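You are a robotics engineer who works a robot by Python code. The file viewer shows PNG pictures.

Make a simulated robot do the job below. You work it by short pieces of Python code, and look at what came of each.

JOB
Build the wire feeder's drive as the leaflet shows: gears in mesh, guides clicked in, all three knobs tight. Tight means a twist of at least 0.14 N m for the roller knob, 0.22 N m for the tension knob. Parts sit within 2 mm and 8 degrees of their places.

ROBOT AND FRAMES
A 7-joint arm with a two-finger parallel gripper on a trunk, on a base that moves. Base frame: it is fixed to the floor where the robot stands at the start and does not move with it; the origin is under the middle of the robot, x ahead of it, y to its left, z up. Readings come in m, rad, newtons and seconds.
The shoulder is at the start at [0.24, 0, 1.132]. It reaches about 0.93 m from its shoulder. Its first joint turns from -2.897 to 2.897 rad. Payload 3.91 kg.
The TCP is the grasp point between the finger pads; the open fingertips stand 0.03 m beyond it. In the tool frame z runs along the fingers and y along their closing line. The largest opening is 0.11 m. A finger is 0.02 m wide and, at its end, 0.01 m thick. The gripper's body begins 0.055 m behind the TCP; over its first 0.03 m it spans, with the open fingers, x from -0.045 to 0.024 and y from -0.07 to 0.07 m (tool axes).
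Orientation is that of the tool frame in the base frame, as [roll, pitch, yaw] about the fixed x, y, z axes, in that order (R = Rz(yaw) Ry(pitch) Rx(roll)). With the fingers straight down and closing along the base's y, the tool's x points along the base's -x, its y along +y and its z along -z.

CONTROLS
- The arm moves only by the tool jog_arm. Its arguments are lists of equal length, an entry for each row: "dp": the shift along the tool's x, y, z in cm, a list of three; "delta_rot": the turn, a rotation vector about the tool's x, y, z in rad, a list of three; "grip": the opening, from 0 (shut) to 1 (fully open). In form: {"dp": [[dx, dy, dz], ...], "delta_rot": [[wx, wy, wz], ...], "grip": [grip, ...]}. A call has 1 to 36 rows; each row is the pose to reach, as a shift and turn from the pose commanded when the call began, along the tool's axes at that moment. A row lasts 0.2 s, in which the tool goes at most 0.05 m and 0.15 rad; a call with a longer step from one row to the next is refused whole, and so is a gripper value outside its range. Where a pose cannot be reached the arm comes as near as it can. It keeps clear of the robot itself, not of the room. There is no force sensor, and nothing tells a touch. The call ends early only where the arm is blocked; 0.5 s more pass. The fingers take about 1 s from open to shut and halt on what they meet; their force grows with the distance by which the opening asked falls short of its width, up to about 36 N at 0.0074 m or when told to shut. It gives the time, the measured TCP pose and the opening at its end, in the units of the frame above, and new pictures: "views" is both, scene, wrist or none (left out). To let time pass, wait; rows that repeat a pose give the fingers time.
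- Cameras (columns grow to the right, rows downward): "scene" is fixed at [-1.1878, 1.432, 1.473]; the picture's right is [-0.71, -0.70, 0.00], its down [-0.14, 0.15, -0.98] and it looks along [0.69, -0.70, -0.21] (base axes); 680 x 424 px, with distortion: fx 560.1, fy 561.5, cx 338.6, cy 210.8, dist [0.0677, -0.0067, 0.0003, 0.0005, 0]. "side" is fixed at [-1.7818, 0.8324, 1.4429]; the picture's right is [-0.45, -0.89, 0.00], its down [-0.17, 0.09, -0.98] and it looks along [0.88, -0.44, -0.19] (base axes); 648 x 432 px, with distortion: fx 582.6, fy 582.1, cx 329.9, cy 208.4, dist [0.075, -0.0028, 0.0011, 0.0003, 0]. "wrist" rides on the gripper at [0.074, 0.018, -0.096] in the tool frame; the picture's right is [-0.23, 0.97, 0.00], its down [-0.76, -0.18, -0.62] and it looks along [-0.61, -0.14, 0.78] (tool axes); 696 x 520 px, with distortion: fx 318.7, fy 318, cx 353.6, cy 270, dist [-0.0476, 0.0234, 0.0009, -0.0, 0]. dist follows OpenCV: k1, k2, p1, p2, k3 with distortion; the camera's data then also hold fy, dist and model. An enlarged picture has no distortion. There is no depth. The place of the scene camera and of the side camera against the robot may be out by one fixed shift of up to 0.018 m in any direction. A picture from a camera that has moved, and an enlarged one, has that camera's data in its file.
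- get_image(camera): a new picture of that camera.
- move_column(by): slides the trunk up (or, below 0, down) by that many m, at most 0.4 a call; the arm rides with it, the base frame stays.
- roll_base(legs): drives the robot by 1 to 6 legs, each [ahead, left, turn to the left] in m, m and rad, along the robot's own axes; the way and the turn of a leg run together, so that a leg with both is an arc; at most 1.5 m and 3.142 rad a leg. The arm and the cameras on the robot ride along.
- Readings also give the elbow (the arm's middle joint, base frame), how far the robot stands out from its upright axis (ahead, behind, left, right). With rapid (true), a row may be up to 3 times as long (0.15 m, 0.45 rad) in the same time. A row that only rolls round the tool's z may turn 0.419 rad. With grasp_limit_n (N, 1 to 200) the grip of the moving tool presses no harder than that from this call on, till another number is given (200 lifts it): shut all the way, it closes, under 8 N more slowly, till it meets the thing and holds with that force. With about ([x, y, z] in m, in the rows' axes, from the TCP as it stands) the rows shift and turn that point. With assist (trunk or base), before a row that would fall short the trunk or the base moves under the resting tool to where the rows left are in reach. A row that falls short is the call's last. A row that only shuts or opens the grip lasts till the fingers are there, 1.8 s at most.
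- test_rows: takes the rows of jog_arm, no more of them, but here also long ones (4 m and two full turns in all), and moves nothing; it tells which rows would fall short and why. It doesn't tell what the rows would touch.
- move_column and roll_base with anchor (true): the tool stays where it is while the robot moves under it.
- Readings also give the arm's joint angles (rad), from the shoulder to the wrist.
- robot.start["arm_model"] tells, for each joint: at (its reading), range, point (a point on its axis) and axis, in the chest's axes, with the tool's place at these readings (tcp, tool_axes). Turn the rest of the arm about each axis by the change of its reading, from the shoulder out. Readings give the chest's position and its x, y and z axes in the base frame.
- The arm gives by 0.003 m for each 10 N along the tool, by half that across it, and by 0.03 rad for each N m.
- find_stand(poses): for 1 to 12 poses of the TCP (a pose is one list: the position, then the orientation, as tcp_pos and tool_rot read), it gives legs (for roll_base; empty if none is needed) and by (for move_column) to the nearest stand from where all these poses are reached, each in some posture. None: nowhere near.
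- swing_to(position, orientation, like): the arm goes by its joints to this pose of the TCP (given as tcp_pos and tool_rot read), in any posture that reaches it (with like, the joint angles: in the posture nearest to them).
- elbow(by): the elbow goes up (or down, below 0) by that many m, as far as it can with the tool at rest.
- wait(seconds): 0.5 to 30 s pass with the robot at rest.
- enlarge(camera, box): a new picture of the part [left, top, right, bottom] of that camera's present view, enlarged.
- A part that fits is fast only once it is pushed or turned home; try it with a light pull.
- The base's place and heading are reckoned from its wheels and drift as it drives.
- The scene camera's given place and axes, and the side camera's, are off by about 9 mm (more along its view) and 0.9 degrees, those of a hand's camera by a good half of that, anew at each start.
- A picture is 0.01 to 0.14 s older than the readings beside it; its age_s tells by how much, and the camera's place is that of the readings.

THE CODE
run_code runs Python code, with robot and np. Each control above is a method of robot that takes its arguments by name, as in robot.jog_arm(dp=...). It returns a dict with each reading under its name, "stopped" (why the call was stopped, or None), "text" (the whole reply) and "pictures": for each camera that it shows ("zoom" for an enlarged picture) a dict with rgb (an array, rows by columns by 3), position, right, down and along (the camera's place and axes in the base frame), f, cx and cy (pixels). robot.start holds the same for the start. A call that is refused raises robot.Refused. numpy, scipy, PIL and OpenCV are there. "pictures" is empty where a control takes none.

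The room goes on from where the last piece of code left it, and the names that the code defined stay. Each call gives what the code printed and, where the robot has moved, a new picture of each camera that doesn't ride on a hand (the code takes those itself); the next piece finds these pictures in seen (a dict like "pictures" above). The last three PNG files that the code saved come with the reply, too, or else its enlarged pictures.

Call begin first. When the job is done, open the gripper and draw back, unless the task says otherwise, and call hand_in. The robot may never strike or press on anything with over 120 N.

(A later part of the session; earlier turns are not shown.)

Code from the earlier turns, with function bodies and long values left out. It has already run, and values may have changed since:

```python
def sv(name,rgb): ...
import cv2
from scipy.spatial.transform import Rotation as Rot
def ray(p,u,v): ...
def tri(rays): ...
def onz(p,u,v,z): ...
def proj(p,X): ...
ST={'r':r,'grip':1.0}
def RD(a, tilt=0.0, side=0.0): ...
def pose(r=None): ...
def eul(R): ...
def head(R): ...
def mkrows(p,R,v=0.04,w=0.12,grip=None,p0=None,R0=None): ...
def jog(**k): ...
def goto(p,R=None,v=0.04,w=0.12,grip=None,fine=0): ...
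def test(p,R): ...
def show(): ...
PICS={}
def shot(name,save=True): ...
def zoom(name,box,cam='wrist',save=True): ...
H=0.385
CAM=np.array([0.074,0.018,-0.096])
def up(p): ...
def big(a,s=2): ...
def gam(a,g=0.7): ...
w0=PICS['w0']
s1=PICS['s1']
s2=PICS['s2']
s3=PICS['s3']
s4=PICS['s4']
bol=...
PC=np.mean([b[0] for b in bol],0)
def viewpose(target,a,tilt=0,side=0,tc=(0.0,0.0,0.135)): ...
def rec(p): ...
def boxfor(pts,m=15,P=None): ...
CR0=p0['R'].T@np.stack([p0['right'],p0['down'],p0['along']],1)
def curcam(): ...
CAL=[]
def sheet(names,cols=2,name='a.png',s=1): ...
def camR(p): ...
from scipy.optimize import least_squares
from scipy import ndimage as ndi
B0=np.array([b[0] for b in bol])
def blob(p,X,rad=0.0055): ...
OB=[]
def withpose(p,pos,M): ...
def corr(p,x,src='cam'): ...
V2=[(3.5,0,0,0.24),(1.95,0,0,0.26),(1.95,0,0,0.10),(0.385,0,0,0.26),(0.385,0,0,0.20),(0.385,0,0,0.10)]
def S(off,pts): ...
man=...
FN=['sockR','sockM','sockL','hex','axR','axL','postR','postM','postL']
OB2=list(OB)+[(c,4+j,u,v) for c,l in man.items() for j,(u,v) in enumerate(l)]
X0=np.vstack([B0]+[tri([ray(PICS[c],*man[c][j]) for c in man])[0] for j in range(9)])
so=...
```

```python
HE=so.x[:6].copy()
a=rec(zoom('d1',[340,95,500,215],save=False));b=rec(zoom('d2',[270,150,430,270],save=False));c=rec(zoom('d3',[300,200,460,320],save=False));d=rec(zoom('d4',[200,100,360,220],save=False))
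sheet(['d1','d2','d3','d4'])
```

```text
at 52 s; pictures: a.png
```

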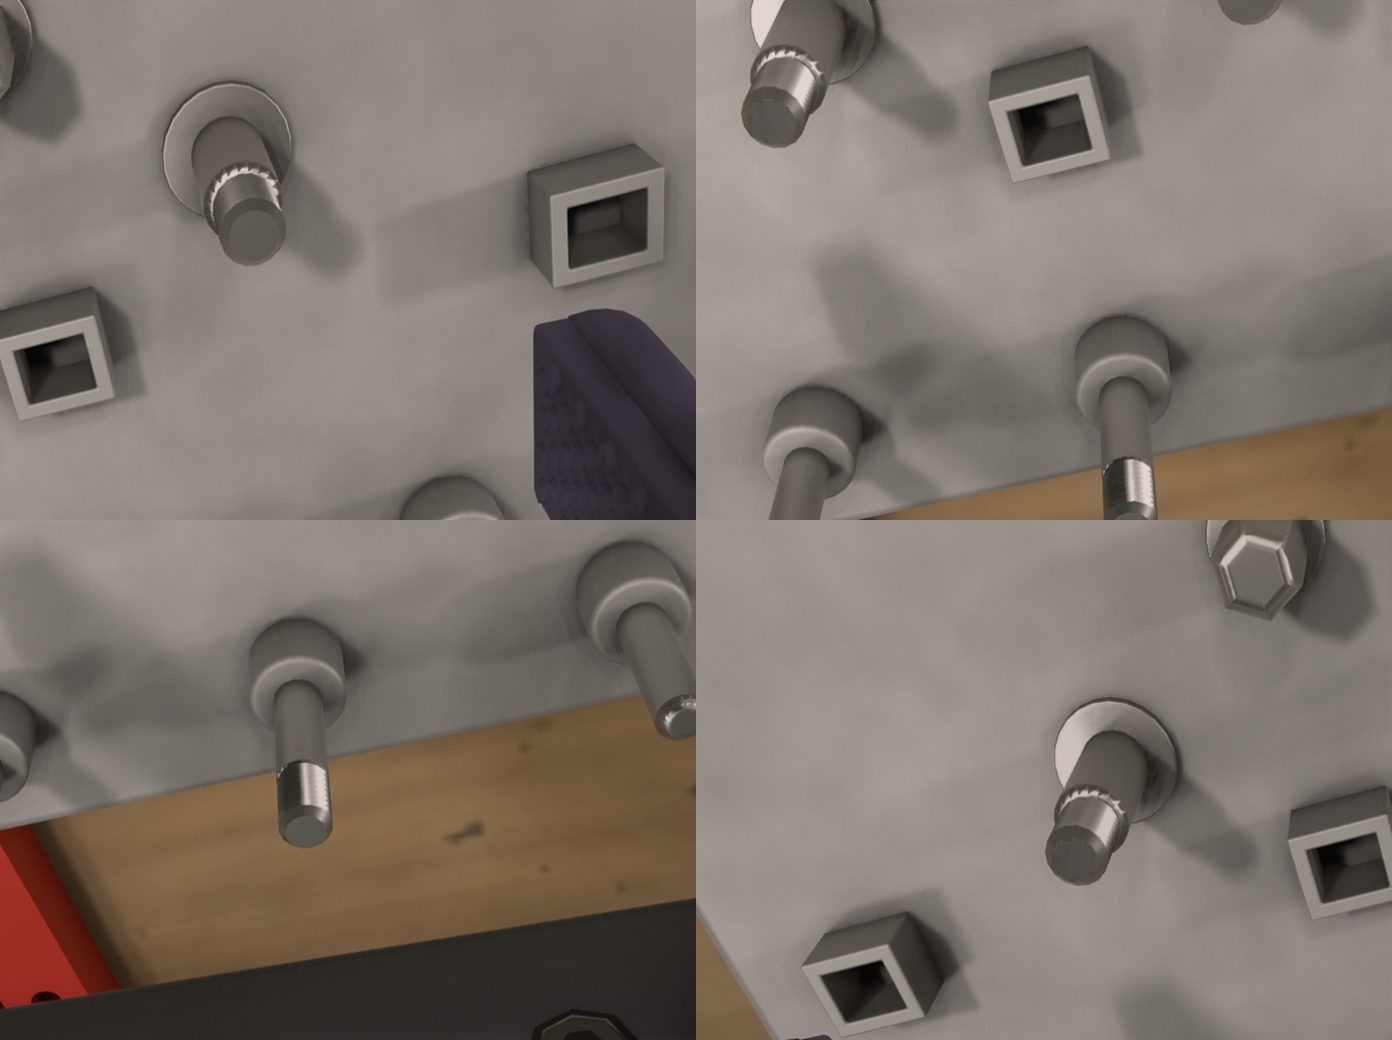

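```python
def Rz(a): return Rot.from_rotvec([0,0,a]).as_matrix()
def circ(c,r,n=36,a0=0,a1=2*np.pi):
    a=np.linspace(a0,a1,n,endpoint=False); N=np.stack([np.cos(a),np.sin(a),0*a],1)
    return np.array(c,float)+r*N,N
def poly(vs,n=6,m=0.2):
    vs=np.array(vs,float);P=[];N=[]
    for i in range(len(vs)):
        a,b=vs[i],vs[(i+1)%len(vs)];t=(b-a)/np.linalg.norm(b-a)
        for s in np.linspace(m,1-m,n): P.append(a+(b-a)*s);N.append([t[1],-t[0],0])
    return np.array(P),np.array(N)
def rect(c,a,b,n=6,m=0.2): return poly([np.array(c)+d for d in [(-a,-b,0),(a,-b,0),(a,b,0),(-a,b,0)]],n,m)
def hexa(c,af,ang,n=5,m=0.2): return poly([np.array(c)+af/np.sqrt(3)*np.array([np.cos(ang+i*np.pi/3),np.sin(ang+i*np.pi/3),0]) for i in range(6)],n,m)
def cat(l): return np.vstack([a[0] for a in l]),np.vstack([a[1] for a in l])
def gray(p):
    if 'g' not in p: p['g']=ndi.gaussian_filter(np.log(p['rgb'].astype(float).mean(2)+12),0.7)
    return p['g']
def findedges(p,P,N,pol,rng,up=np.array([0,0,1.]),thr=0.04,g=None):
    # P,N world (m); returns found uv, normals, weights
    g=gray(p) if g is None else g
    T=np.cross(up,N); uv=proj(p,P); t=proj(p,P+T*1e-4)-uv; o=proj(p,P+N*1e-4)-uv
    n=np.stack([t[:,1],-t[:,0]],1); n/=np.linalg.norm(n,axis=1,keepdims=True)+1e-12; n*=np.sign((n*o).sum(1))[:,None]
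    s=np.arange(-rng-1,rng+1.01,0.25)
    xy=uv[:,None,:]+s[None,:,None]*n[:,None,:]
    h,w=g.shape; ok=(xy[...,0].min(1)>0)&(xy[...,0].max(1)<w-1)&(xy[...,1].min(1)>0)&(xy[...,1].max(1)<h-1)
    v=ndi.map_coordinates(g,[xy[...,1],xy[...,0]],order=1,mode='nearest')
    d=(v[:,8:]-v[:,:-8])/2; ss=s[4:-4]
    pol=np.broadcast_to(np.array(pol,float),(len(P),))
    d=np.where(pol[:,None]==0,np.abs(d),d*pol[:,None])
    i=d.argmax(1); ok&=(i>0)&(i<len(ss)-1); i=np.clip(i,1,len(ss)-2); k=np.arange(len(P))
    a,b,c=d[k,i-1],d[k,i],d[k,i+1]; off=ss[i]+0.25*np.clip(0.5*(a-c)/np.minimum(a-2*b+c,-1e-9),-1,1)
    ok&=b>thr
    return uv+off[:,None]*n,n,ok
def fingermask(p):
    if 'fm' not in p:
        x=ndi.gaussian_filter(p['rgb'].astype(float),(2,2,0)); m=(x[...,2]>x[...,1]*1.12+2)&(x[...,0]>x[...,1]*1.03)&(x[...,2]>x[...,0]*0.98)
        m=ndi.binary_opening(m,iterations=3); p['fm']=ndi.binary_dilation(ndi.binary_fill_holes(ndi.binary_closing(m,iterations=4)),iterations=6)
    return p['fm']
def notfinger(p,uv):
    m=fingermask(p);h,w=m.shape; return ~m[np.clip(uv[:,1].round().astype(int),0,h-1),np.clip(uv[:,0].round().astype(int),0,w-1)]
G=dict(sx=78,sy=2,sz=10.,sa=4.7,sb=4.3,bx=90,by=58,bz=1.,br=5.4)
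def platemodel(G,use=('sR','sM','sL','b')):
    l=[rect((x,G['sy'],G['sz']),G['sa'],G['sb']) for k,x in (('sR',G['sx']),('sM',0),('sL',-G['sx'])) if k in use]
    if 'b' in use: l+=[circ((x*G['bx'],y*G['by'],G['bz']),G['br'],20) for x in(-1,1) for y in(-1,1)]
    P,N=cat(l); return P/1000,N
PL=dict(O=np.array([0.7378,0.5995,0.9074]),R=Rz(0.4168-np.pi/2))
def W(P,PL_=None):
    PL_=PL_ or PL; return np.array(P)@PL_['R'].T+PL_['O']
def Wm(*a): return W(np.array(a,float)/1000)
def toPL(X): return (np.array(X)-PL['O'])@PL['R']*1000
def perturb(q,x): return withpose(q,q['position']+camR(q)@x[:3],camR(q)@Rot.from_rotvec(x[3:6]).as_matrix())
def draw(p,curves,name=None,col=(0,255,0),s=1,rgb=None):
    im=(p['rgb'] if rgb is None else rgb).copy()
    if s!=1 and rgb is None: im=big(im,s)
    for P in curves:
        for u,v in proj(p,P): cv2.circle(im,(int(round(((u+.5)*s-.5)*16)),int(round(((v+.5)*s-.5)*16))),12,col,-1,cv2.LINE_AA,4)
    if name: sv(name,im)
    return im
def locate(q,G,rngs=(8,4,2.5,2),use=('sR','sM','sL','b'),prior=(0.002,0.005)):
    gray(q);fingermask(q)
    P,N=platemodel(G,use); P=W(P);N=N@PL['R'].T; x=np.zeros(6)
    for rg in rngs:
        c=perturb(q,x); e,n,ok=findedges(c,P,N,1,rg); ok&=notfinger(q,e)
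        f=lambda x:np.r_[((proj(perturb(q,x),P[ok])-e[ok])*n[ok]).sum(1),0.3*x[:3]/prior[0],0.3*x[3:]/prior[1]]
        so=least_squares(f,x,loss='cauchy',f_scale=max(0.4,rg/5),x_scale=1e-3); x=so.x
    return perturb(q,x),(e,n,ok),np.median(np.abs(so.fun[:-6]))
ZN=[c+'z' for c in CAL]
LOC={}
for c in ZN:
    q,E_,m=locate(corr(PICS[c],HE,'tcp'),G); LOC[c]=(q,E_); print(c,E_[2].sum(),round(m,2))
sheet([draw(LOC[c][0],[W(platemodel(G)[0])]) for c in ZN[:4]])
```

```text
k0z 106 0.37
k1z 122 0.31
k2z 89 0.42
k3z 109 0.3
k4z 113 0.28
k5z 107 0.26
k6z 123 0.31
k7z 111 0.32
k8z 99 0.36
k9z 118 0.28
k10z 134 0.42
k11z 123 0.43
k12z 108 0.31
k13z 140 0.45
k14z 139 0.48
k15z 93 0.36
at 52 s; pictures: a.png
```

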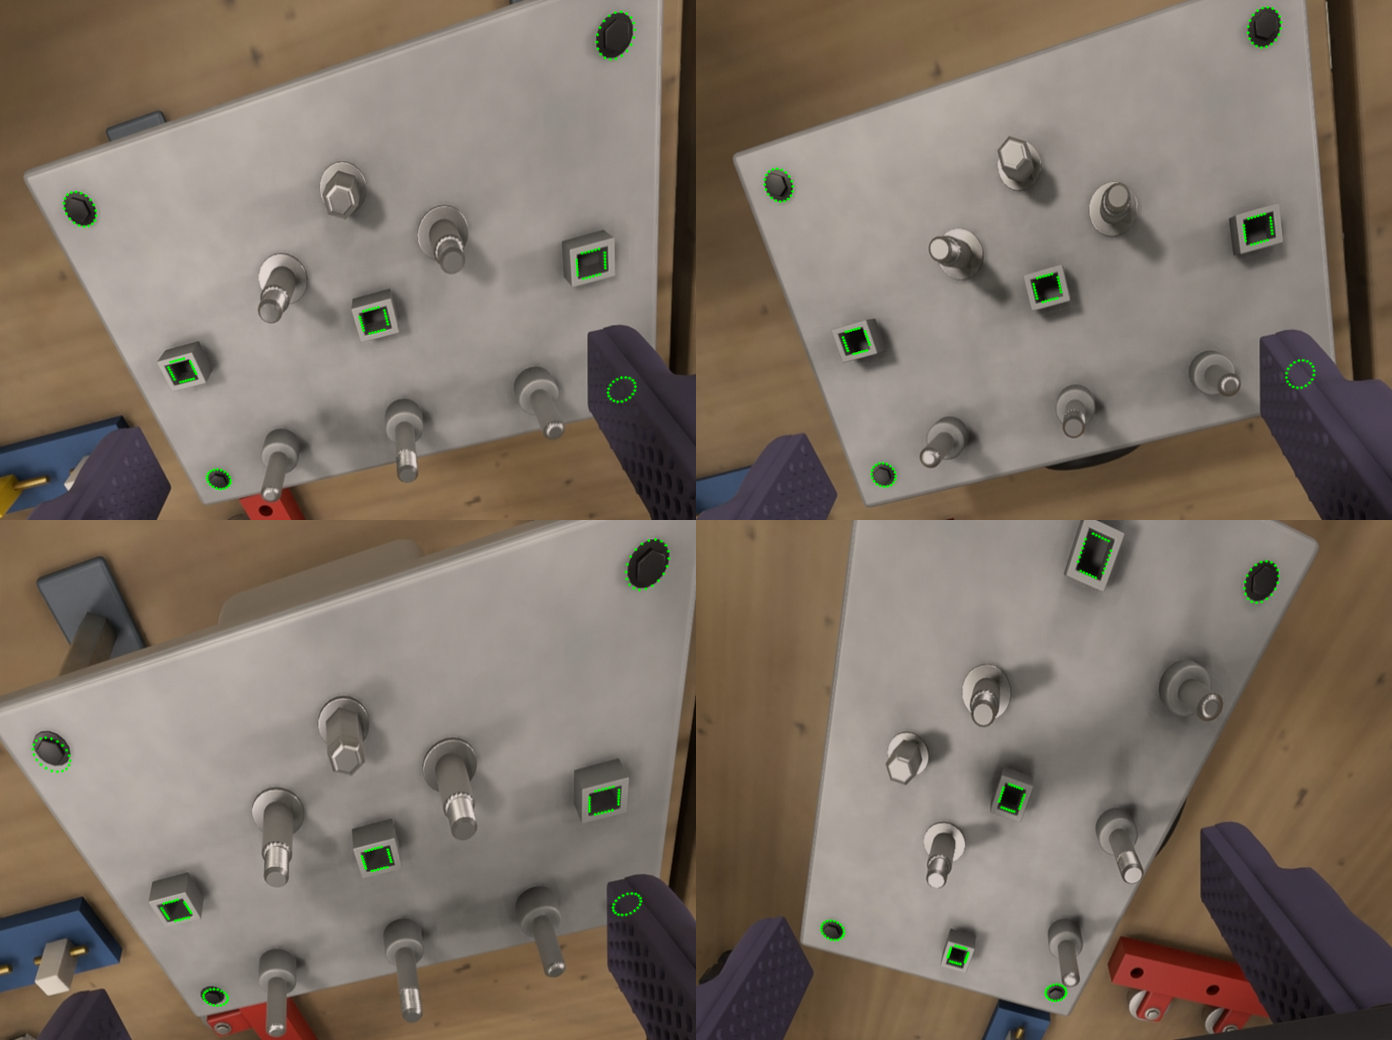

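```python
def gray(p):
    if 'g2' not in p: p['g2']=ndi.gaussian_filter(p['rgb'].astype(float).mean(2)/100,0.7)
    return p['g2']
for c in ZN:
    q,E_,m=locate(corr(PICS[c],HE,'tcp'),G,rngs=(12,12,8,6,4,2.5,2),prior=(0.004,0.01)); LOC[c]=(q,E_)
keys=['sx','sy','sz','sa','sb','by','br']
for it in range(3):
    def f(x):
        g=dict(G);g.update(dict(zip(keys,x[:len(keys)]*1000))); P=W(platemodel(g)[0]); out=[]
        for i,c in enumerate(ZN):
            q,(e,n,ok)=LOC[c]; y=x[len(keys)+6*i:][:6]
            out.append(((proj(perturb(q,y),P[ok])-e[ok])*n[ok]).sum(1))
        return np.concatenate(out)
    so=least_squares(f,np.r_[[G[k]/1000 for k in keys],np.zeros(6*len(ZN))],loss='cauchy',f_scale=0.4,x_scale=1e-3)
    G.update(dict(zip(keys,so.x[:len(keys)]*1000))); print({k:round(v,3) for k,v in G.items()},np.median(np.abs(so.fun)))
    for i,c in enumerate(ZN):
        q=perturb(LOC[c][0],so.x[len(keys)+6*i:][:6]); q,E_,m=locate(q,G,rngs=(4,2),prior=(0.05,0.1)); LOC[c]=(q,E_)
print([LOC[c][1][2].sum() for c in ZN])
def handeye(src,names,verbose=True,scale=True):
    def f(x):
        O=PL['O']+x[6:9]; Rp=Rot.from_rotvec(x[9:12]).as_matrix()@PL['R']; s=1+x[12]*scale; out=[]
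        for c in names:
            q=LOC[c][0]; pos=O+Rp@(PL['R'].T@(q['position']-PL['O']))*s; M=Rp@PL['R'].T@camR(q)
            m=corr(PICS[c],x,src)
            # compare at the plate origin so that the weak rotation/shift mode of the picture fit drops out
            a=M.T@(O-pos); b=camR(m).T@(O-m['position'])
            out.append(np.r_[camR(m)@(a-b)*1000,Rot.from_matrix(M@camR(m).T).as_rotvec()*250])
        return np.concatenate(out)
    so=least_squares(f,np.zeros(13),x_scale=1e-3); r_=so.fun.reshape(-1,6)
    J=so.jac; cov=np.linalg.pinv(J.T@J)*np.mean(so.fun**2)
    print(src,so.x,'\n sd',np.sqrt(np.diag(cov)),'\n rms mm',r_[:,:3].std(0),'mrad',r_[:,3:].std(0)*4)
    if verbose: print(np.c_[r_[:,:3],r_[:,3:]*4].round(2))
    return so.x
xc=handeye('cam',ZN); xt=handeye('tcp',ZN)
```

```text
{'sx': np.float64(78.01), 'sy': np.float64(1.988), 'sz': np.float64(12.291), 'sa': np.float64(5.192), 'sb': np.float64(4.22), 'bx': 90, 'by': np.float64(57.971), 'bz': 1.0, 'br': np.float64(5.331)} 0.15128536624840455
{'sx': np.float64(78.004), 'sy': np.float64(1.974), 'sz': np.float64(12.363), 'sa': np.float64(5.21), 'sb': np.float64(4.219), 'bx': 90, 'by': np.float64(57.97), 'bz': 1.0, 'br': np.float64(5.335)} 0.15048625459259202
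{'sx': np.float64(78.003), 'sy': np.float64(1.974), 'sz': np.float64(12.362), 'sa': np.float64(5.21), 'sb': np.float64(4.218), 'bx': 90, 'by': np.float64(57.969), 'bz': 1.0, 'br': np.float64(5.335)} 0.15216284294047738
[np.int64(132), np.int64(132), np.int64(132), np.int64(132), np.int64(132), np.int64(131), np.int64(132), np.int64(132), np.int64(119), np.int64(132), np.int64(147), np.int64(132), np.int64(132), np.int64(152), np.int64(152), np.int64(129)]
cam [ 0.0041  0.0075 -0.0041 -0.0019  0.0009 -0.0046 -0.0003 -0.0002  0.0012  0.0004 -0.0012  0.0024 -0.003 ] 
 sd [0.0005 0.001  0.0015 0.0009 0.0034 0.0042 0.0002 0.0002 0.0013 0.0009 0.0009 0.0053 0.0042] 
 rms mm [0.6206 0.7858 0.8124] mrad [2.242  2.4347 5.6968]
[[  0.24  -0.08  -1.16  -2.56   2.85  -0.1 ]
 [  0.03  -1.15  -0.53   1.95   2.5   -0.86]
 [  0.97  -1.11  -1.38   1.35  -0.46   0.75]
 [ -0.63   1.3   -0.97  -0.96  -5.93   4.4 ]
 [  0.01   0.     1.24   3.8    2.58  -4.15]
 [  0.01   0.3    0.68  -0.54  -0.83   0.89]
 [ -0.13   0.37  -0.19   2.33  -0.46  -1.16]
 [ -0.06  -0.89  -0.09  -0.22  -2.3    3.05]
 [ -0.5    1.22  -0.19   0.31  -0.86   2.21]
 [  0.5   -0.01  -0.14  -4.22   4.58 -18.73]
 [  0.8   -0.46  -0.67   2.18  -0.93   0.81]
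 [ -1.57   0.6    0.18  -1.5   -1.16  10.29]
 [ -0.32  -0.38   0.44  -1.51  -0.83   0.84]
 [ -0.05  -0.96   0.23   2.26  -1.77  -1.36]
 [ -0.29   1.22   1.38  -3.71   1.63   1.18]
 [  0.98   0.04   1.17   1.05   1.37   1.93]]
tcp [ 0.0035  0.0066 -0.0028 -0.0009  0.002  -0.0075 -0.0001  0.0001  0.0006  0.0005 -0.0013  0.0052 -0.0037] 
 sd [0.0005 0.0009 0.0014 0.0008 0.0031 0.0038 0.0002 0.0002 0.0012 0.0008 0.0008 0.0048 0.0039] 
 rms mm [0.5462 0.555  0.6804] mrad [1.9729 2.1077 5.704 ]
[[  0.06   0.9   -0.82  -0.43   1.72  -0.81]
 [ -0.15  -0.99  -0.95   2.07   0.96   2.06]
 [ -0.56  -1.03  -0.85   0.28  -1.73   0.61]
 [ -0.39   0.14  -0.6   -2.14  -4.4    3.52]
 [ -0.19  -0.09  -0.     4.09   2.17  -3.47]
 [  0.53  -0.52   0.14   0.57   0.95   2.53]
 [ -0.18  -0.04  -0.77   1.51  -0.14  -0.19]
 [ -0.95   0.21   0.57  -0.5   -1.31   1.48]
 [  0.52  -0.29  -0.26  -0.28  -0.49   0.92]
 [  0.41   0.37   0.55  -3.83   3.25 -19.33]
 [  0.02  -0.29  -0.34   1.91  -1.39   2.43]
 [ -0.96   0.39   0.39  -0.97  -3.44   9.98]
 [  1.17   0.54   0.59  -2.71   0.55   1.24]
 [  0.01   0.7    0.     1.22  -0.4   -0.17]
 [  0.54   0.5    0.99  -1.98   3.51  -0.51]
 [  0.12  -0.5    1.36   1.21   0.2   -0.31]]
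at 52 s; pictures: none, as the robot has not moved
```

```python
G.update(sx=78,sy=2,by=58,sz=12.3)
def settle(t=0.5):
    r=robot.wait(seconds=t); ST['r']=r; return r
settle()
CMD=list(pose()); LOG=[]
def rows_to(wps,v=0.04,w=0.12,grip=None):
    # wps: list of (p,R) in base frame, from the commanded pose
    p0,R0=CMD; out=[]; pa,Ra=p0,R0
    for p,R in wps:
        p=np.array(p,float); rv=Rot.from_matrix(Ra.T@R).as_rotvec()
        n=max(1,int(np.ceil(max(np.linalg.norm(p-pa)/v,np.linalg.norm(rv)/w)-1e-9)))
        for i in range(1,n+1): out.append((pa+(p-pa)*i/n,Ra@Rot.from_rotvec(rv*i/n).as_matrix()))
        pa,Ra=p,R
    return out
def run(seq,grip=None,**kw):
    g=ST['grip'] if grip is None else grip
    while seq:
        p0,R0=CMD; k=0
        while k<min(36,len(seq)) and np.linalg.norm(Rot.from_matrix(R0.T@seq[k][1]).as_rotvec())<2.8: k+=1
        part,seq=seq[:k],seq[k:]
        r=jog(dp=[(R0.T@(p-p0)*100).tolist() for p,R in part],delta_rot=[Rot.from_matrix(R0.T@R).as_rotvec().tolist() for p,R in part],grip=[g]*len(part),**kw)
        if r['stopped']:
            CMD[:]=list(pose()); print(r['text']); return r
        CMD[:]=[part[-1][0].copy(),part[-1][1].copy()]
    return r
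def go(p=None,R=None,v=0.04,w=0.12,grip=None,**kw):
    p=CMD[0] if p is None else p; R=CMD[1] if R is None else R
    return run(rows_to([(p,R)],v,w),grip,**kw)
def err():
    p,R=pose(); return (p-CMD[0])*1000,Rot.from_matrix(R@CMD[1].T).as_rotvec()*1000
def look(name,pts=None,m=20,box=None,save=False,wait=True):
    if wait: settle()
    p=rec(zoom(name,box or boxfor(pts,m),save=save)); p['cmd']=(CMD[0].copy(),CMD[1].copy()); return p
BOL=[Wm(x*90,y*58,0) for x in(-1,1) for y in(-1,1)]
PC=PL['O'].copy()
V3=[(0.417,0,0,0.12),(-0.4,0,0,0.12),(1.2,0,0,0.12),(1.99,0,0,0.12),(2.8,0,0,0.12),(3.56,0,0,0.12),(4.3,0,0,0.12),(3.56,-0.3,0,0.17),(3.56,0.25,0.2,0.15),(1.99,-0.3,0,0.15),(0.417,0,0,0.26),(0.417,-0.35,0.2,0.15),(0.417,0.3,-0.2,0.15),(0.417,0,0,0.12)]
ZM=[]
for i,(a,t,s_,d) in enumerate(V3):
    p,R=viewpose(PC,a,t,s_,(0.0,0,d))
    r=go(p,R)
    if r['stopped']: break
    e0=err(); nme='m%d'%i; look(nme,BOL); print(i,*e0,*err()); ZM.append(nme)
    q,E_,m=locate(corr(PICS[nme],xt,'tcp'),G,rngs=(12,12,8,6,4,2.5,2),prior=(0.01,0.03)); LOC[nme]=(q,E_)
xc=handeye('cam',ZM,False); xt=handeye('tcp',ZM)
```

```text
0 [-1.5 -0.2  0.5] [-3.6891 -0.5456  2.5944] [-1.6 -0.3  0.5] [-3.6891 -0.5456  2.5944]
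1 [-1.3 -2.2 -0.3] [-4.7577  3.1051 -2.5899] [-1.3 -2.2 -0.2] [-5.1527  2.1743  1.4073]
2 [-1.2 -2.6 -0.1] [-0.2138 -0.5528  3.5927] [-1.1 -2.6 -0.1] [-2.0791  0.1696  2.5932]
3 [-1.4 -1.2  0.3] [-1.9703  1.9596  1.5914] [-2.4 -1.8 -0.4] [-1.562   1.0473  0.5919]
4 [-2.  -1.5 -0.9] [-2.7176  3.0858  1.5962] [-2.  -1.5 -0.7] [-1.5005  0.5338 -0.4073]
5 [-2.2 -1.7 -0.3] [-4.5008  1.2847 -1.402 ] [-2.2 -1.7 -0.2] [-3.1799  0.7811 -4.4047]
6 [-2.  -1.8 -0.6] [-2.3307  7.1306 -2.4213] [-2.  -1.8 -0.2] [-2.3271  7.1318 -3.4213]
7 [-1.8953 -2.1878  0.9928] [ 1.5164  5.0493 -0.3525] [-1.3953 -2.1878  0.6928] [-0.6391  5.1875  0.0595]
8 [-1.2415 -1.048   1.4602] [1.0023 1.5414 1.1979] [-1.2415 -0.948   1.3602] [ 1.0039  1.5404 -0.8021]
9 [-1.557  -1.5898  0.0995] [-5.5694  7.5441  0.7486] [-1.357  -1.3898  0.0995] [-4.6612  7.9517  1.7532]
10 [-2.2 -1.2 -1. ] [-0.6666  2.9844 -4.4082] [-1.8 -1.2 -1.3] [-0.56    5.2176 -3.4113]
11 [-0.22   -2.6635 -1.9972] [-7.6208  4.2957 -3.4712] [-0.12   -2.5635 -1.6972] [-4.2383  3.5996 -5.5122]
12 [-0.3482 -2.6574  0.556 ] [-1.1032  3.8864  0.7667] [-0.6482 -3.0574  0.956 ] [-5.8786  2.8631 -0.6993]
13 [-2.7 -1.5  0.5] [-3.8805  4.8455 -2.4026] [-2.7 -1.1  0.4] [-0.1587  4.3025 -2.4105]
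cam [ 0.0039  0.0087 -0.006  -0.0015  0.0047 -0.009  -0.0003 -0.0003  0.0019 -0.0001 -0.0009  0.0075  0.0023] 
 sd [0.0002 0.0005 0.0009 0.0005 0.0015 0.0019 0.0001 0.0001 0.0006 0.0005 0.0005 0.0024 0.0032] 
 rms mm [0.5273 0.6365 0.5371] mrad [1.1954 1.1306 0.8304]
tcp [ 0.0031  0.0072 -0.0037 -0.0011  0.0031 -0.0065 -0.0006 -0.0003  0.0023 -0.0004 -0.0005  0.0042 -0.0063] 
 sd [0.0002 0.0005 0.0009 0.0005 0.0015 0.0019 0.0001 0.0001 0.0006 0.0005 0.0005 0.0023 0.0031] 
 rms mm [0.6117 0.4615 0.5238] mrad [1.1885 1.3274 0.9675]
[[-0.19  0.29  0.82 -1.66  1.12 -1.84]
 [ 0.17 -0.51  0.22  0.6   0.13 -1.36]
 [-0.05 -0.65 -0.31  1.53 -0.19 -1.  ]
 [-0.81 -0.13 -0.32 -0.52 -0.04  0.23]
 [-0.38  0.04 -0.24 -0.98  3.26  0.06]
 [-0.6   0.1  -0.41  0.31 -0.86  0.4 ]
 [-0.9   0.16 -0.32 -2.16 -1.5   0.34]
 [ 1.12 -0.06  0.36  0.89  0.22  0.38]
 [ 1.06  0.19  1.31  1.93 -1.74 -1.4 ]
 [-0.2   0.09  0.16  0.44 -1.51  0.63]
 [-0.27 -0.09 -0.29  0.67 -0.91  0.87]
 [ 0.31 -0.23  0.12 -0.88  1.88  1.59]
 [ 0.79 -0.52 -0.58  1.01  0.2   0.29]
 [-0.05  1.33 -0.53 -1.17 -0.07  0.81]]
at 87 s; pictures: scene, side, 190_zoom.png, 193_zoom.png, 196_zoom.png
```

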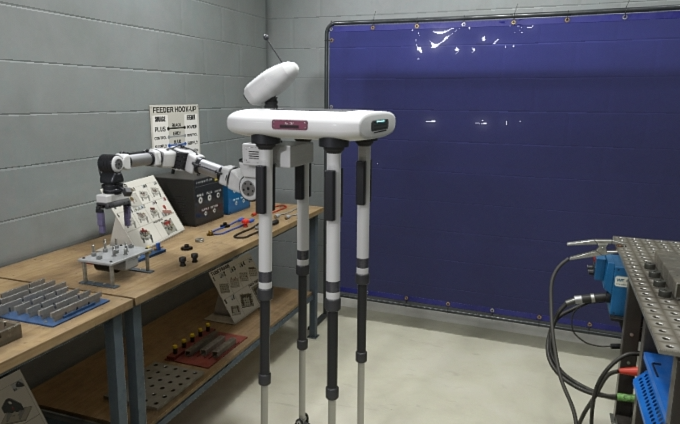

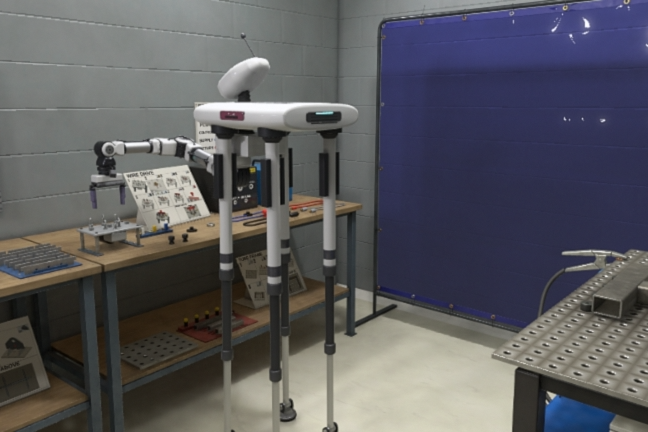

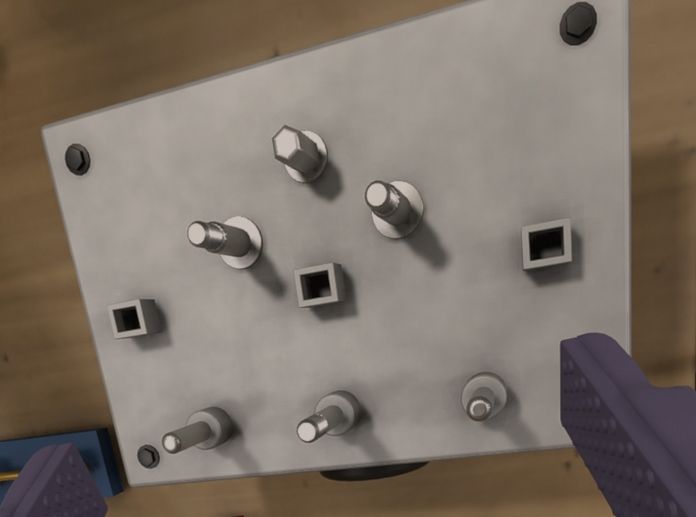

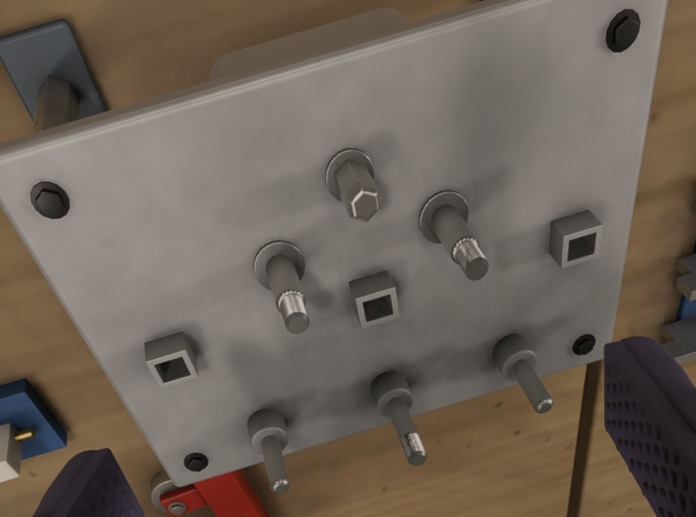

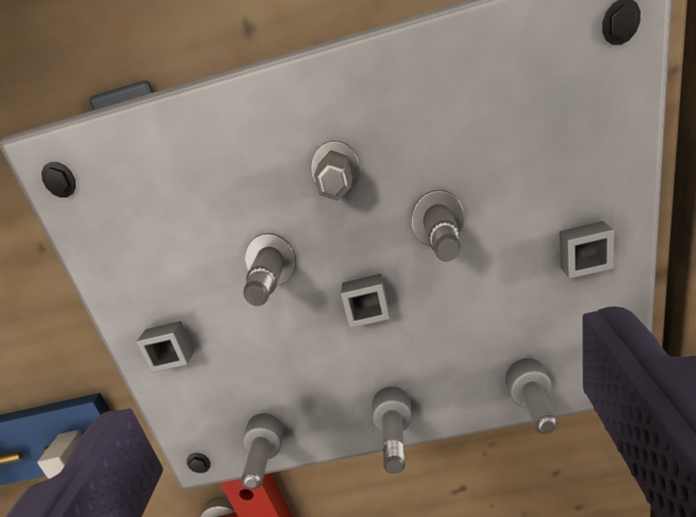

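```python
allp=[PICS[k] for k in ZN+ZM+['w0','w1','w2','w3','s1','s2','s3','s4','c1','c2']]
CTn=np.mean([p['R'].T@(p['position']-p['tcp']) for p in allp],0); CRn=Rot.from_matrix([p['R'].T@camR(p) for p in allp]).mean().as_matrix(); print(CTn,CRn)
def toolest(p):
    R2=Rot.from_matrix(camR(p)).as_matrix()@CRn.T; R=Rot.from_matrix([p['R'],R2]).mean().as_matrix()
    return 0.5*(p['tcp']+p['position']-R@CTn),R
def fitHE(srcs):
    def f(x):
        ct=CTn+x[:3]; cr=Rot.from_rotvec(x[3:6]).as_matrix()@CRn
        O=PL['O']+x[6:9]; Rp=Rz(x[9])@PL['R']; out=[]
        for c in srcs:
            q=LOC[c][0]; pos=O+Rp@(PL['R'].T@(q['position']-PL['O'])); M=Rp@PL['R'].T@camR(q)
            t,R=toolest(PICS[c]); mp=t+R@ct; mM=R@cr
            a=M.T@(O-pos); b=mM.T@(O-mp); wr=np.array([300,300,300 if c in ZM else 0])
            out.append(np.r_[mM@(a-b)*1000,Rot.from_matrix(M@mM.T).as_rotvec()*wr]*(1 if c in ZM else 0.7))
        return np.concatenate(out)
    so=least_squares(f,np.zeros(10),x_scale=1e-3); J=so.jac; cov=np.linalg.pinv(J.T@J)*np.mean(so.fun**2)
    print(so.x*1000,'\n',1000*np.sqrt(np.diag(cov)),so.fun.reshape(-1,6).std(0)); return so.x
fitHE(ZM); x=fitHE(ZM+ZN)
CT=CTn+x[:3]; CR=Rot.from_rotvec(x[3:6]).as_matrix()@CRn
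old=dict(PL); PL=dict(O=old['O']+x[6:9],R=Rz(x[9])@old['R'])
for c in LOC:
    q=LOC[c][0]; LOC[c]=(withpose(q,PL['O']+PL['R']@old['R'].T@(q['position']-old['O']),PL['R']@old['R'].T@camR(q)),LOC[c][1])
PH=np.arctan2(PL['R'][1,1],PL['R'][0,1]); print('CT',CT,'PL',PL['O'],PH)
def cam(p,tool=None):
    t,R=tool or toolest(p); return withpose(p,t+R@CT,R@CR)
def toolof(q):
    R=camR(q)@CR.T; return q['position']-R@CT,R
for c in ZM:
    t,R=toolof(LOC[c][0]); cp,cR=PICS[c]['cmd']
    print(c,((t-cp)*1000).round(2),(Rot.from_matrix(R@cR.T).as_rotvec()*1000).round(1))
sv('a.png',np.zeros((8,8,3),np.uint8))
```

```text
[ 0.0746  0.0173 -0.0952] [[-0.2271 -0.7615 -0.6071]
 [ 0.9739 -0.1776 -0.1416]
 [ 0.     -0.6233  0.7819]]
[-4.046   3.0751 -9.6245  1.8307 -1.181  -8.441  -0.4866 -0.2994  2.1055  5.8859] 
 [0.134  0.1657 0.4979 0.3279 0.3255 1.6549 0.1003 0.1    0.4974 1.6557] [0.4218 0.3604 0.4529 0.3263 0.3348 0.181 ]
[-4.0888  3.1192 -9.2597  2.0563 -1.0751 -7.993  -0.3838 -0.2045  1.7643  5.4518] 
 [0.1173 0.1502 0.4557 0.2817 0.2801 1.5185 0.0877 0.0874 0.4553 1.53  ] [0.3972 0.391  0.4888 0.4039 0.41   0.1212]
CT [ 0.0705  0.0204 -0.1045] PL [0.7374 0.5993 0.9092] 0.4222517546263516
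m0 [-1.   -0.41 -0.54] [-4.5  1.   0.8]
m1 [-1.2  -1.76 -0.64] [-4.   2.4  0.1]
m2 [-0.76 -2.15 -0.01] [0.2 0.7 1.7]
m3 [-1.27 -1.6  -0.29] [-1.6  2.   0.9]
m4 [-0.91 -1.38 -0.67] [-2.3  4.7 -0.3]
m5 [-1.4  -1.79 -0.01] [-2.9  0.5 -3.9]
m6 [-1.01 -1.65 -0.09] [-4.5  5.9 -3. ]
m7 [-2.3  -2.39  0.42] [0.5 6.2 0.5]
m8 [-2.09 -1.41  0.02] [ 2.5  0.5 -1.9]
m9 [-1.17 -1.44 -0.08] [-3.6  7.   2.4]
m10 [-1.41 -1.36 -0.35] [ 0.9  4.7 -2.5]
m11 [ 0.1  -1.99 -1.98] [-4.6  5.5 -3.8]
m12 [-1.13 -2.91  1.43] [-3.8  3.8 -0.2]
m13 [-2.39 -2.32  0.72] [-0.5  4.6 -1.5]
at 87 s; pictures: a.png
```

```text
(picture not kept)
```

```python
CMD[0]=CMD[0]+np.array([-1.25,-1.75,-0.1])/1000; CMD[1]=Rot.from_rotvec([-0.0022,0.0035,-0.0007]).as_matrix()@CMD[1]
mm={'m11':[(286,143),(199,234),(377,193),(171,443),(306,432),(479,409)],'m12':[(364,205),(297,323),(476,269),(280,486),(417,458),(543,405)],'m13':[(333,181),(255,294),(446,249),(252,482),(395,466),(546,424)]}
for j,nme in enumerate(FN[3:]):
    X,e=tri([ray(LOC[c][0],*mm[c][j]) for c in mm]); print(nme,toPL(X),np.round(np.array(e)*1000,2))
def same(p,q): return withpose(p,q['position'],camR(q))
def rectify(q,c,half=15,res=20,Rf=None,z=None):
    # top view of the horizontal plane through c (world), plate axes, y up; res px per mm
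    Rf=PL['R'] if Rf is None else Rf; n=int(2*half*res); a=(np.arange(n)-n/2+0.5)/res/1000
    X,Y=np.meshgrid(a,-a); P=np.array(c)+X.reshape(-1,1)*Rf[:,0]+Y.reshape(-1,1)*Rf[:,1]
    uv=proj(q,P).astype(np.float32); return cv2.remap(q['rgb'],uv[:,0].reshape(n,n),uv[:,1].reshape(n,n),cv2.INTER_CUBIC)
def grid(im,res,step=5,col=(0,255,0)):
    im=im.copy(); n=im.shape[0]; k=int(n/2/res/step)
    for i in range(-k,k+1):
        for j in range(-k,k+1):
            cv2.drawMarker(im,(int(n/2+i*step*res),int(n/2+j*step*res)),(255,0,0) if i==j==0 else col,cv2.MARKER_CROSS,7,1)
    return im
qq=LOC['m13'][0]
h=same(look('hexz',[Wm(0,-41,0),Wm(0,-41,25)],25),qq)
f1=look('fz1',box=[170,190,290,300]);f2=look('fz2',box=[430,140,550,250])
def tool2w(p,P):
    t,R=toolest(p); return t+np.array(P)@R.T
def fingers(gap=0.11):
    return [np.linspace(a,b,12) for s in(-1,1) for a,b in [((-0.01,s*gap/2,0.03),(0.01,s*gap/2,0.03)),((0.01,s*gap/2,0.03),(0.01,s*gap/2,0.0)),((-0.01,s*gap/2,0.03),(-0.01,s*gap/2,0.0))]]
sheet([draw(cam(f),[tool2w(f,c) for c in fingers()]) for f in (f1,f2)]+[h['rgb'],draw(h,[W(hexa((0,-41,22),10,np.pi/2)[0]/1000),W(circ((0,-41,1),8)[0]/1000)])])
```

```text
hex [ -0.0585 -40.5064  22.0549] [0.14 0.21 0.31]
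axR [ 30.0113 -17.7522  35.9454] [0.26 0.06 0.25]
axL [-29.7917 -18.0836  36.5459] [0.4  0.15 0.37]
postR [54.8263 48.1347 39.3752] [0.09 0.13 0.2 ]
postM [ 0.0895 48.3799 46.3246] [0.37 0.26 0.4 ]
postL [-55.0571  48.3174  38.4436] [0.05 0.13 0.11]
at 88 s; pictures: scene, side, a.png
```

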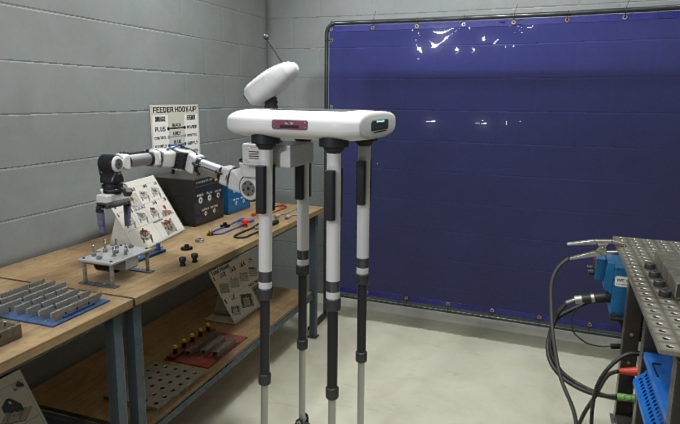

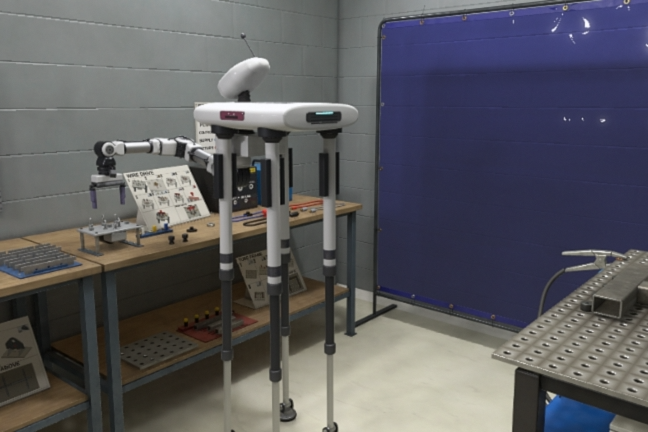

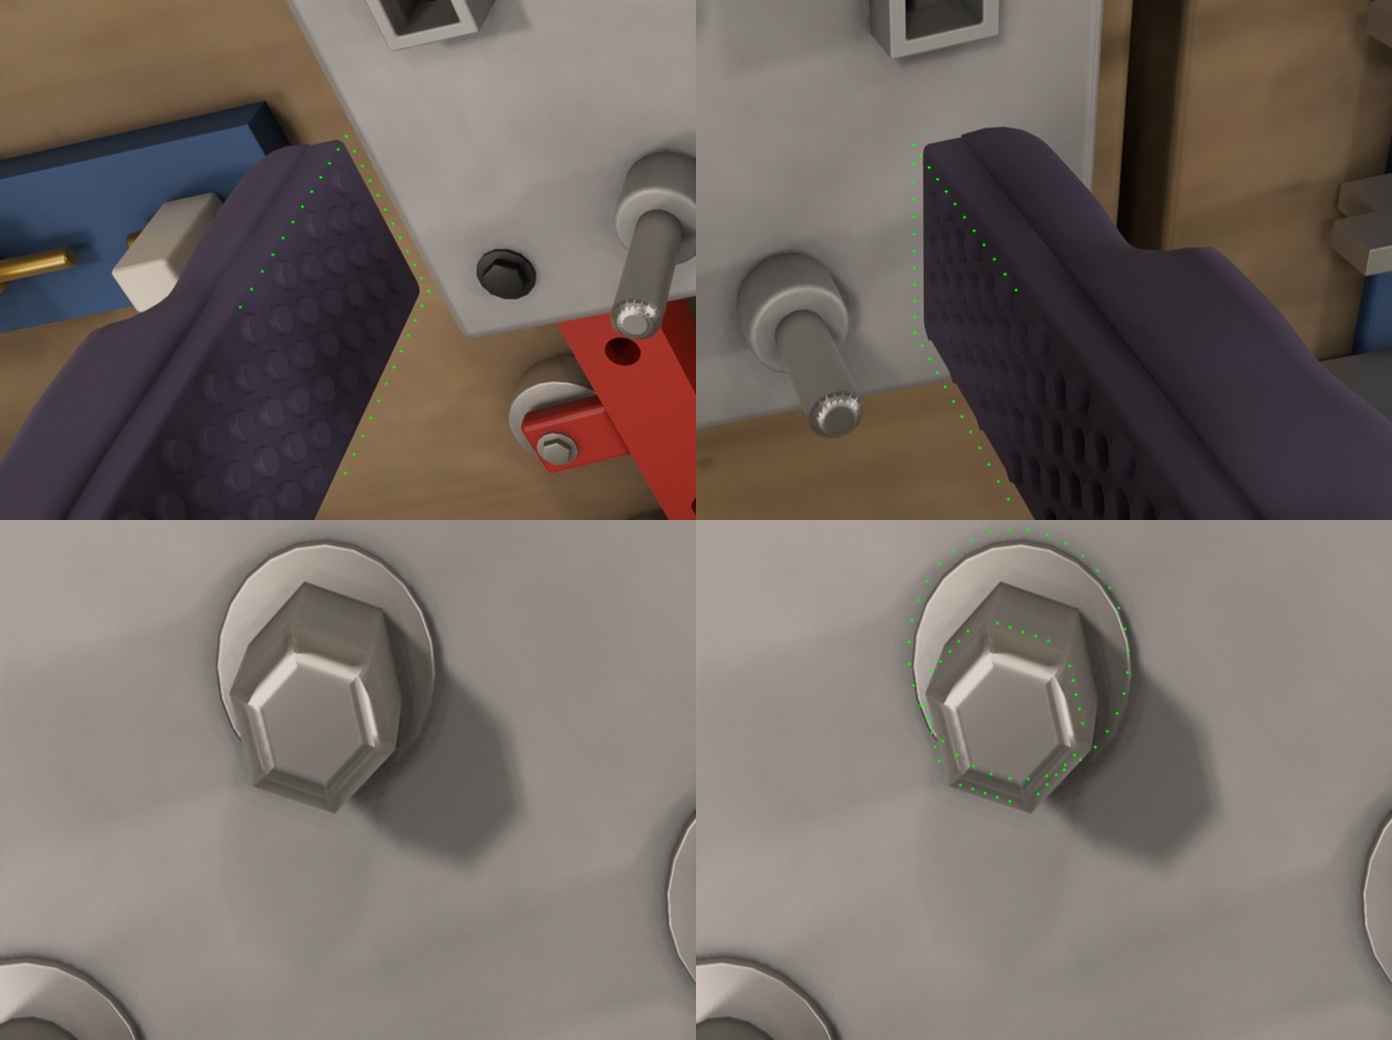

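```python
sv('a.png',np.hstack([grid(rectify(h,Wm(0,-40.5,22),10,30),30),grid(rectify(h,Wm(0,-40.5,2),10,30),30)]))
for k in ['w0','s1','s2','s3','s4','c1','c2']: globals()[k]=cam(PICS[k])
PARTS=dict(gear1=tri([ray(w0,607,167),ray(s1,311,99),ray(s2,65,140)])[0],pinion=tri([ray(w0,432,231),ray(s1,134,196)])[0],gear2=tri([ray(w0,329,266),ray(s1,42,243)])[0],
 arm=tri([ray(s1,603,200),ray(s2,369,227),ray(s3,361,70)])[0],blue=tri([ray(s1,410,163),ray(s2,160,198)])[0],yellow=tri([ray(s1,472,147),ray(s2,208,184)])[0],white=tri([ray(s1,537,131),ray(s2,260,169)])[0],
 roller1=onz(s1,207,158,0.83),roller2=onz(w0,275,170,0.83),red=onz(w0,283,233,0.855),knob1=onz(s4,294,100,0.853),knob2=onz(s4,364,96,0.853))
for k,v in PARTS.items(): print(k,v)
go([0.88,0.35,1.03],RD(H))
X=PARTS['pinion']
go(*viewpose(X,H,0,0,(0,0,0.12)))
def around(X,r=0.03): return [np.array(X)+r*np.array(d) for d in [(1,0,0),(-1,0,0),(0,1,0),(0,-1,0),(0,0,.5),(0,0,-.5)]]
look('p1',around(X,0.04),5); show(); print(err())
go(*viewpose(X,H,0.5,0,(0,0,0.12))); look('p2',around(X,0.04),5); show(); print(err())
sheet(['p1','p2'],name='b.png')
```

```text
gear1 [0.8973 0.2308 0.8261]
pinion [1.0383 0.0246 0.827 ]
gear2 [ 1.135  -0.1239  0.8245]
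arm [0.9437 0.5817 0.844 ]
blue [0.9333 0.3406 0.8611]
yellow [0.9067 0.397  0.863 ]
white [0.8809 0.4531 0.8642]
roller1 [0.9745 0.1214 0.83  ]
roller2 [ 0.9801 -0.2163  0.83  ]
red [ 1.0629 -0.1982  0.855 ]
knob1 [0.7137 0.299  0.853 ]
knob2 [0.7006 0.3598 0.853 ]
t 94.0 tcp [1.0395 0.0271 0.9482] head 0.3896 z [-0.0026 -0.0017 -1.    ] gap 0.1099 q [1.471, 1.566, -1.518, 1.794, 1.576, -1.627, 0.325] elbow [0.7446, -0.1811, 1.1378] trunk [-0.65, 0.033]
(array([1.2284, 2.5321, 1.1911]), array([-1.6818,  2.554 ,  4.5935]))
t 95.9 tcp [0.985  0.0036 0.9331] head 0.3846 z [ 0.4426  0.1819 -0.8781] gap 0.1099 q [1.913, 1.358, -1.524, 2.217, 1.283, -1.257, 0.304] elbow [0.5936, -0.2304, 1.0591] trunk [-0.65, 0.033]
(array([0.0481, 0.6385, 0.7812]), array([1.7341, 1.7812, 0.8345]))
at 96 s; pictures: scene, side, a.png, b.png
```

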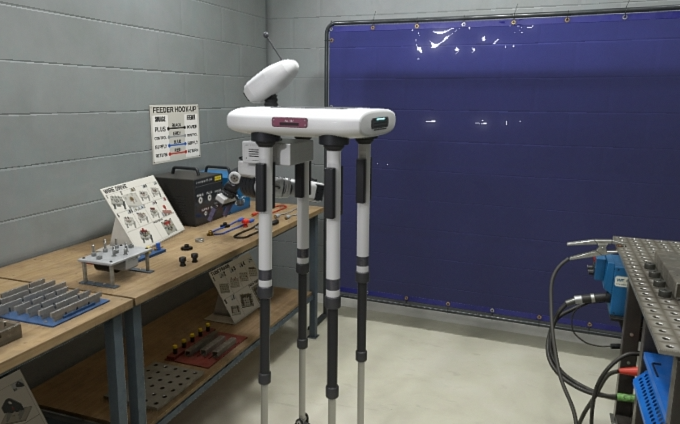

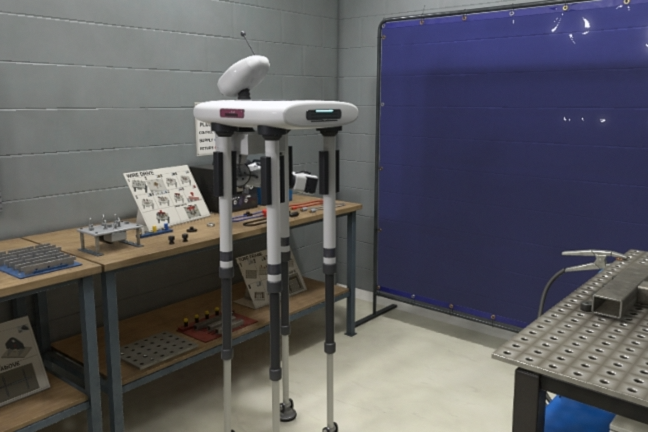

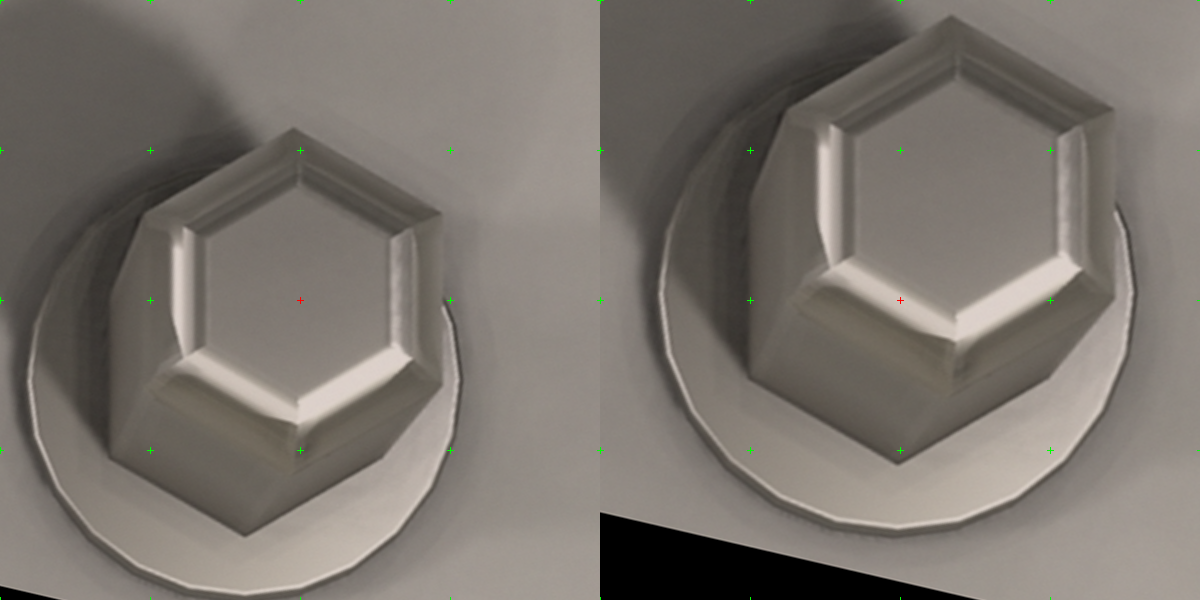

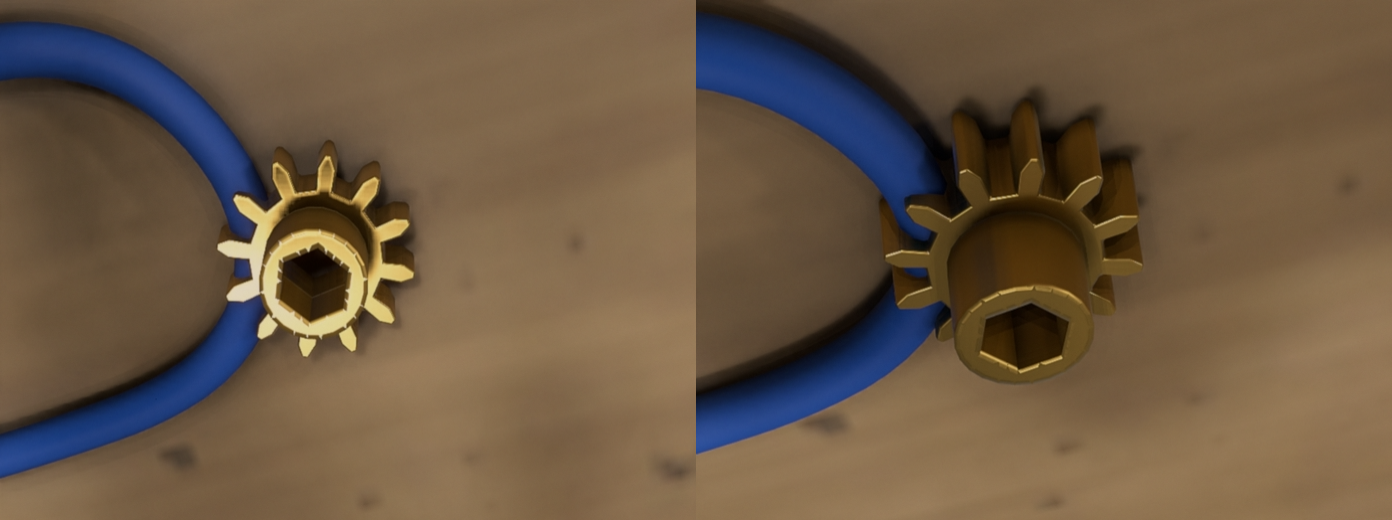

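```python
q1=cam(PICS['p1']);q2=cam(PICS['p2'])
a=[(318,243),(351,263),(346,303),(312,320),(280,302),(280,262)];b=[(1033,303),(1068,321),(1063,355),(1022,373),(981,354),(985,320)]
HX=np.array([tri([ray(q1,*u),ray(q2,v[0]-696,v[1])])[0] for u,v in zip(a,b)]); print(HX,HX.mean(0),np.linalg.norm(HX-HX.mean(0),axis=1))
a=[(329,155),(379,179),(408,219),(413,269),(228,299),(219,246),(234,196),(277,162)];b=[(1037,159),(1098,178),(1137,218),(1142,264),(898,306),(887,255),(907,207),(962,170)]
TT=np.array([tri([ray(q1,*u),ray(q2,v[0]-696,v[1])])[0] for u,v in zip(a,b)]); print(TT[:,2],np.linalg.norm((TT-HX.mean(0))[:,:2],axis=1))
print('bench',tri([ray(q1,575,243),ray(q2,1346-696,185)]),tri([ray(q1,179,457),ray(q2,826-696,421)]),tri([ray(q1,368,503),ray(q2,1070-696,447)]))
I3=np.eye(3); c=HX.mean(0)
sv('a.png',np.vstack([np.hstack([grid(rectify(q,[c[0],c[1],z],20,15,I3),15) for q in(q1,q2)]) for z in (c[2],TT[:,2].mean())]))
```

```text
[[1.0325 0.0227 0.8425]
 [1.0348 0.028  0.8428]
 [1.0413 0.0284 0.8425]
 [1.0449 0.0234 0.8427]
 [1.0433 0.0179 0.8413]
 [1.0366 0.0172 0.8419]] [1.0389 0.0229 0.8423] [0.0065 0.0066 0.006  0.0061 0.0068 0.0062]
[0.8292 0.8288 0.8298 0.8295 0.8288 0.8286 0.829  0.8289] [0.0165 0.0162 0.0167 0.0167 0.0175 0.0167 0.0167 0.0164]
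bench (array([1.0321, 0.068 , 0.8192]), [0.0002316303597144994, 0.0002316303597144022]) (array([1.0858, 0.0018, 0.8185]), [0.00017075675550459418, 0.00017075675550471086]) (array([1.0888, 0.0407, 0.8194]), [0.0005231709493756916, 0.0005231709493755819])
at 96 s; pictures: a.png
```

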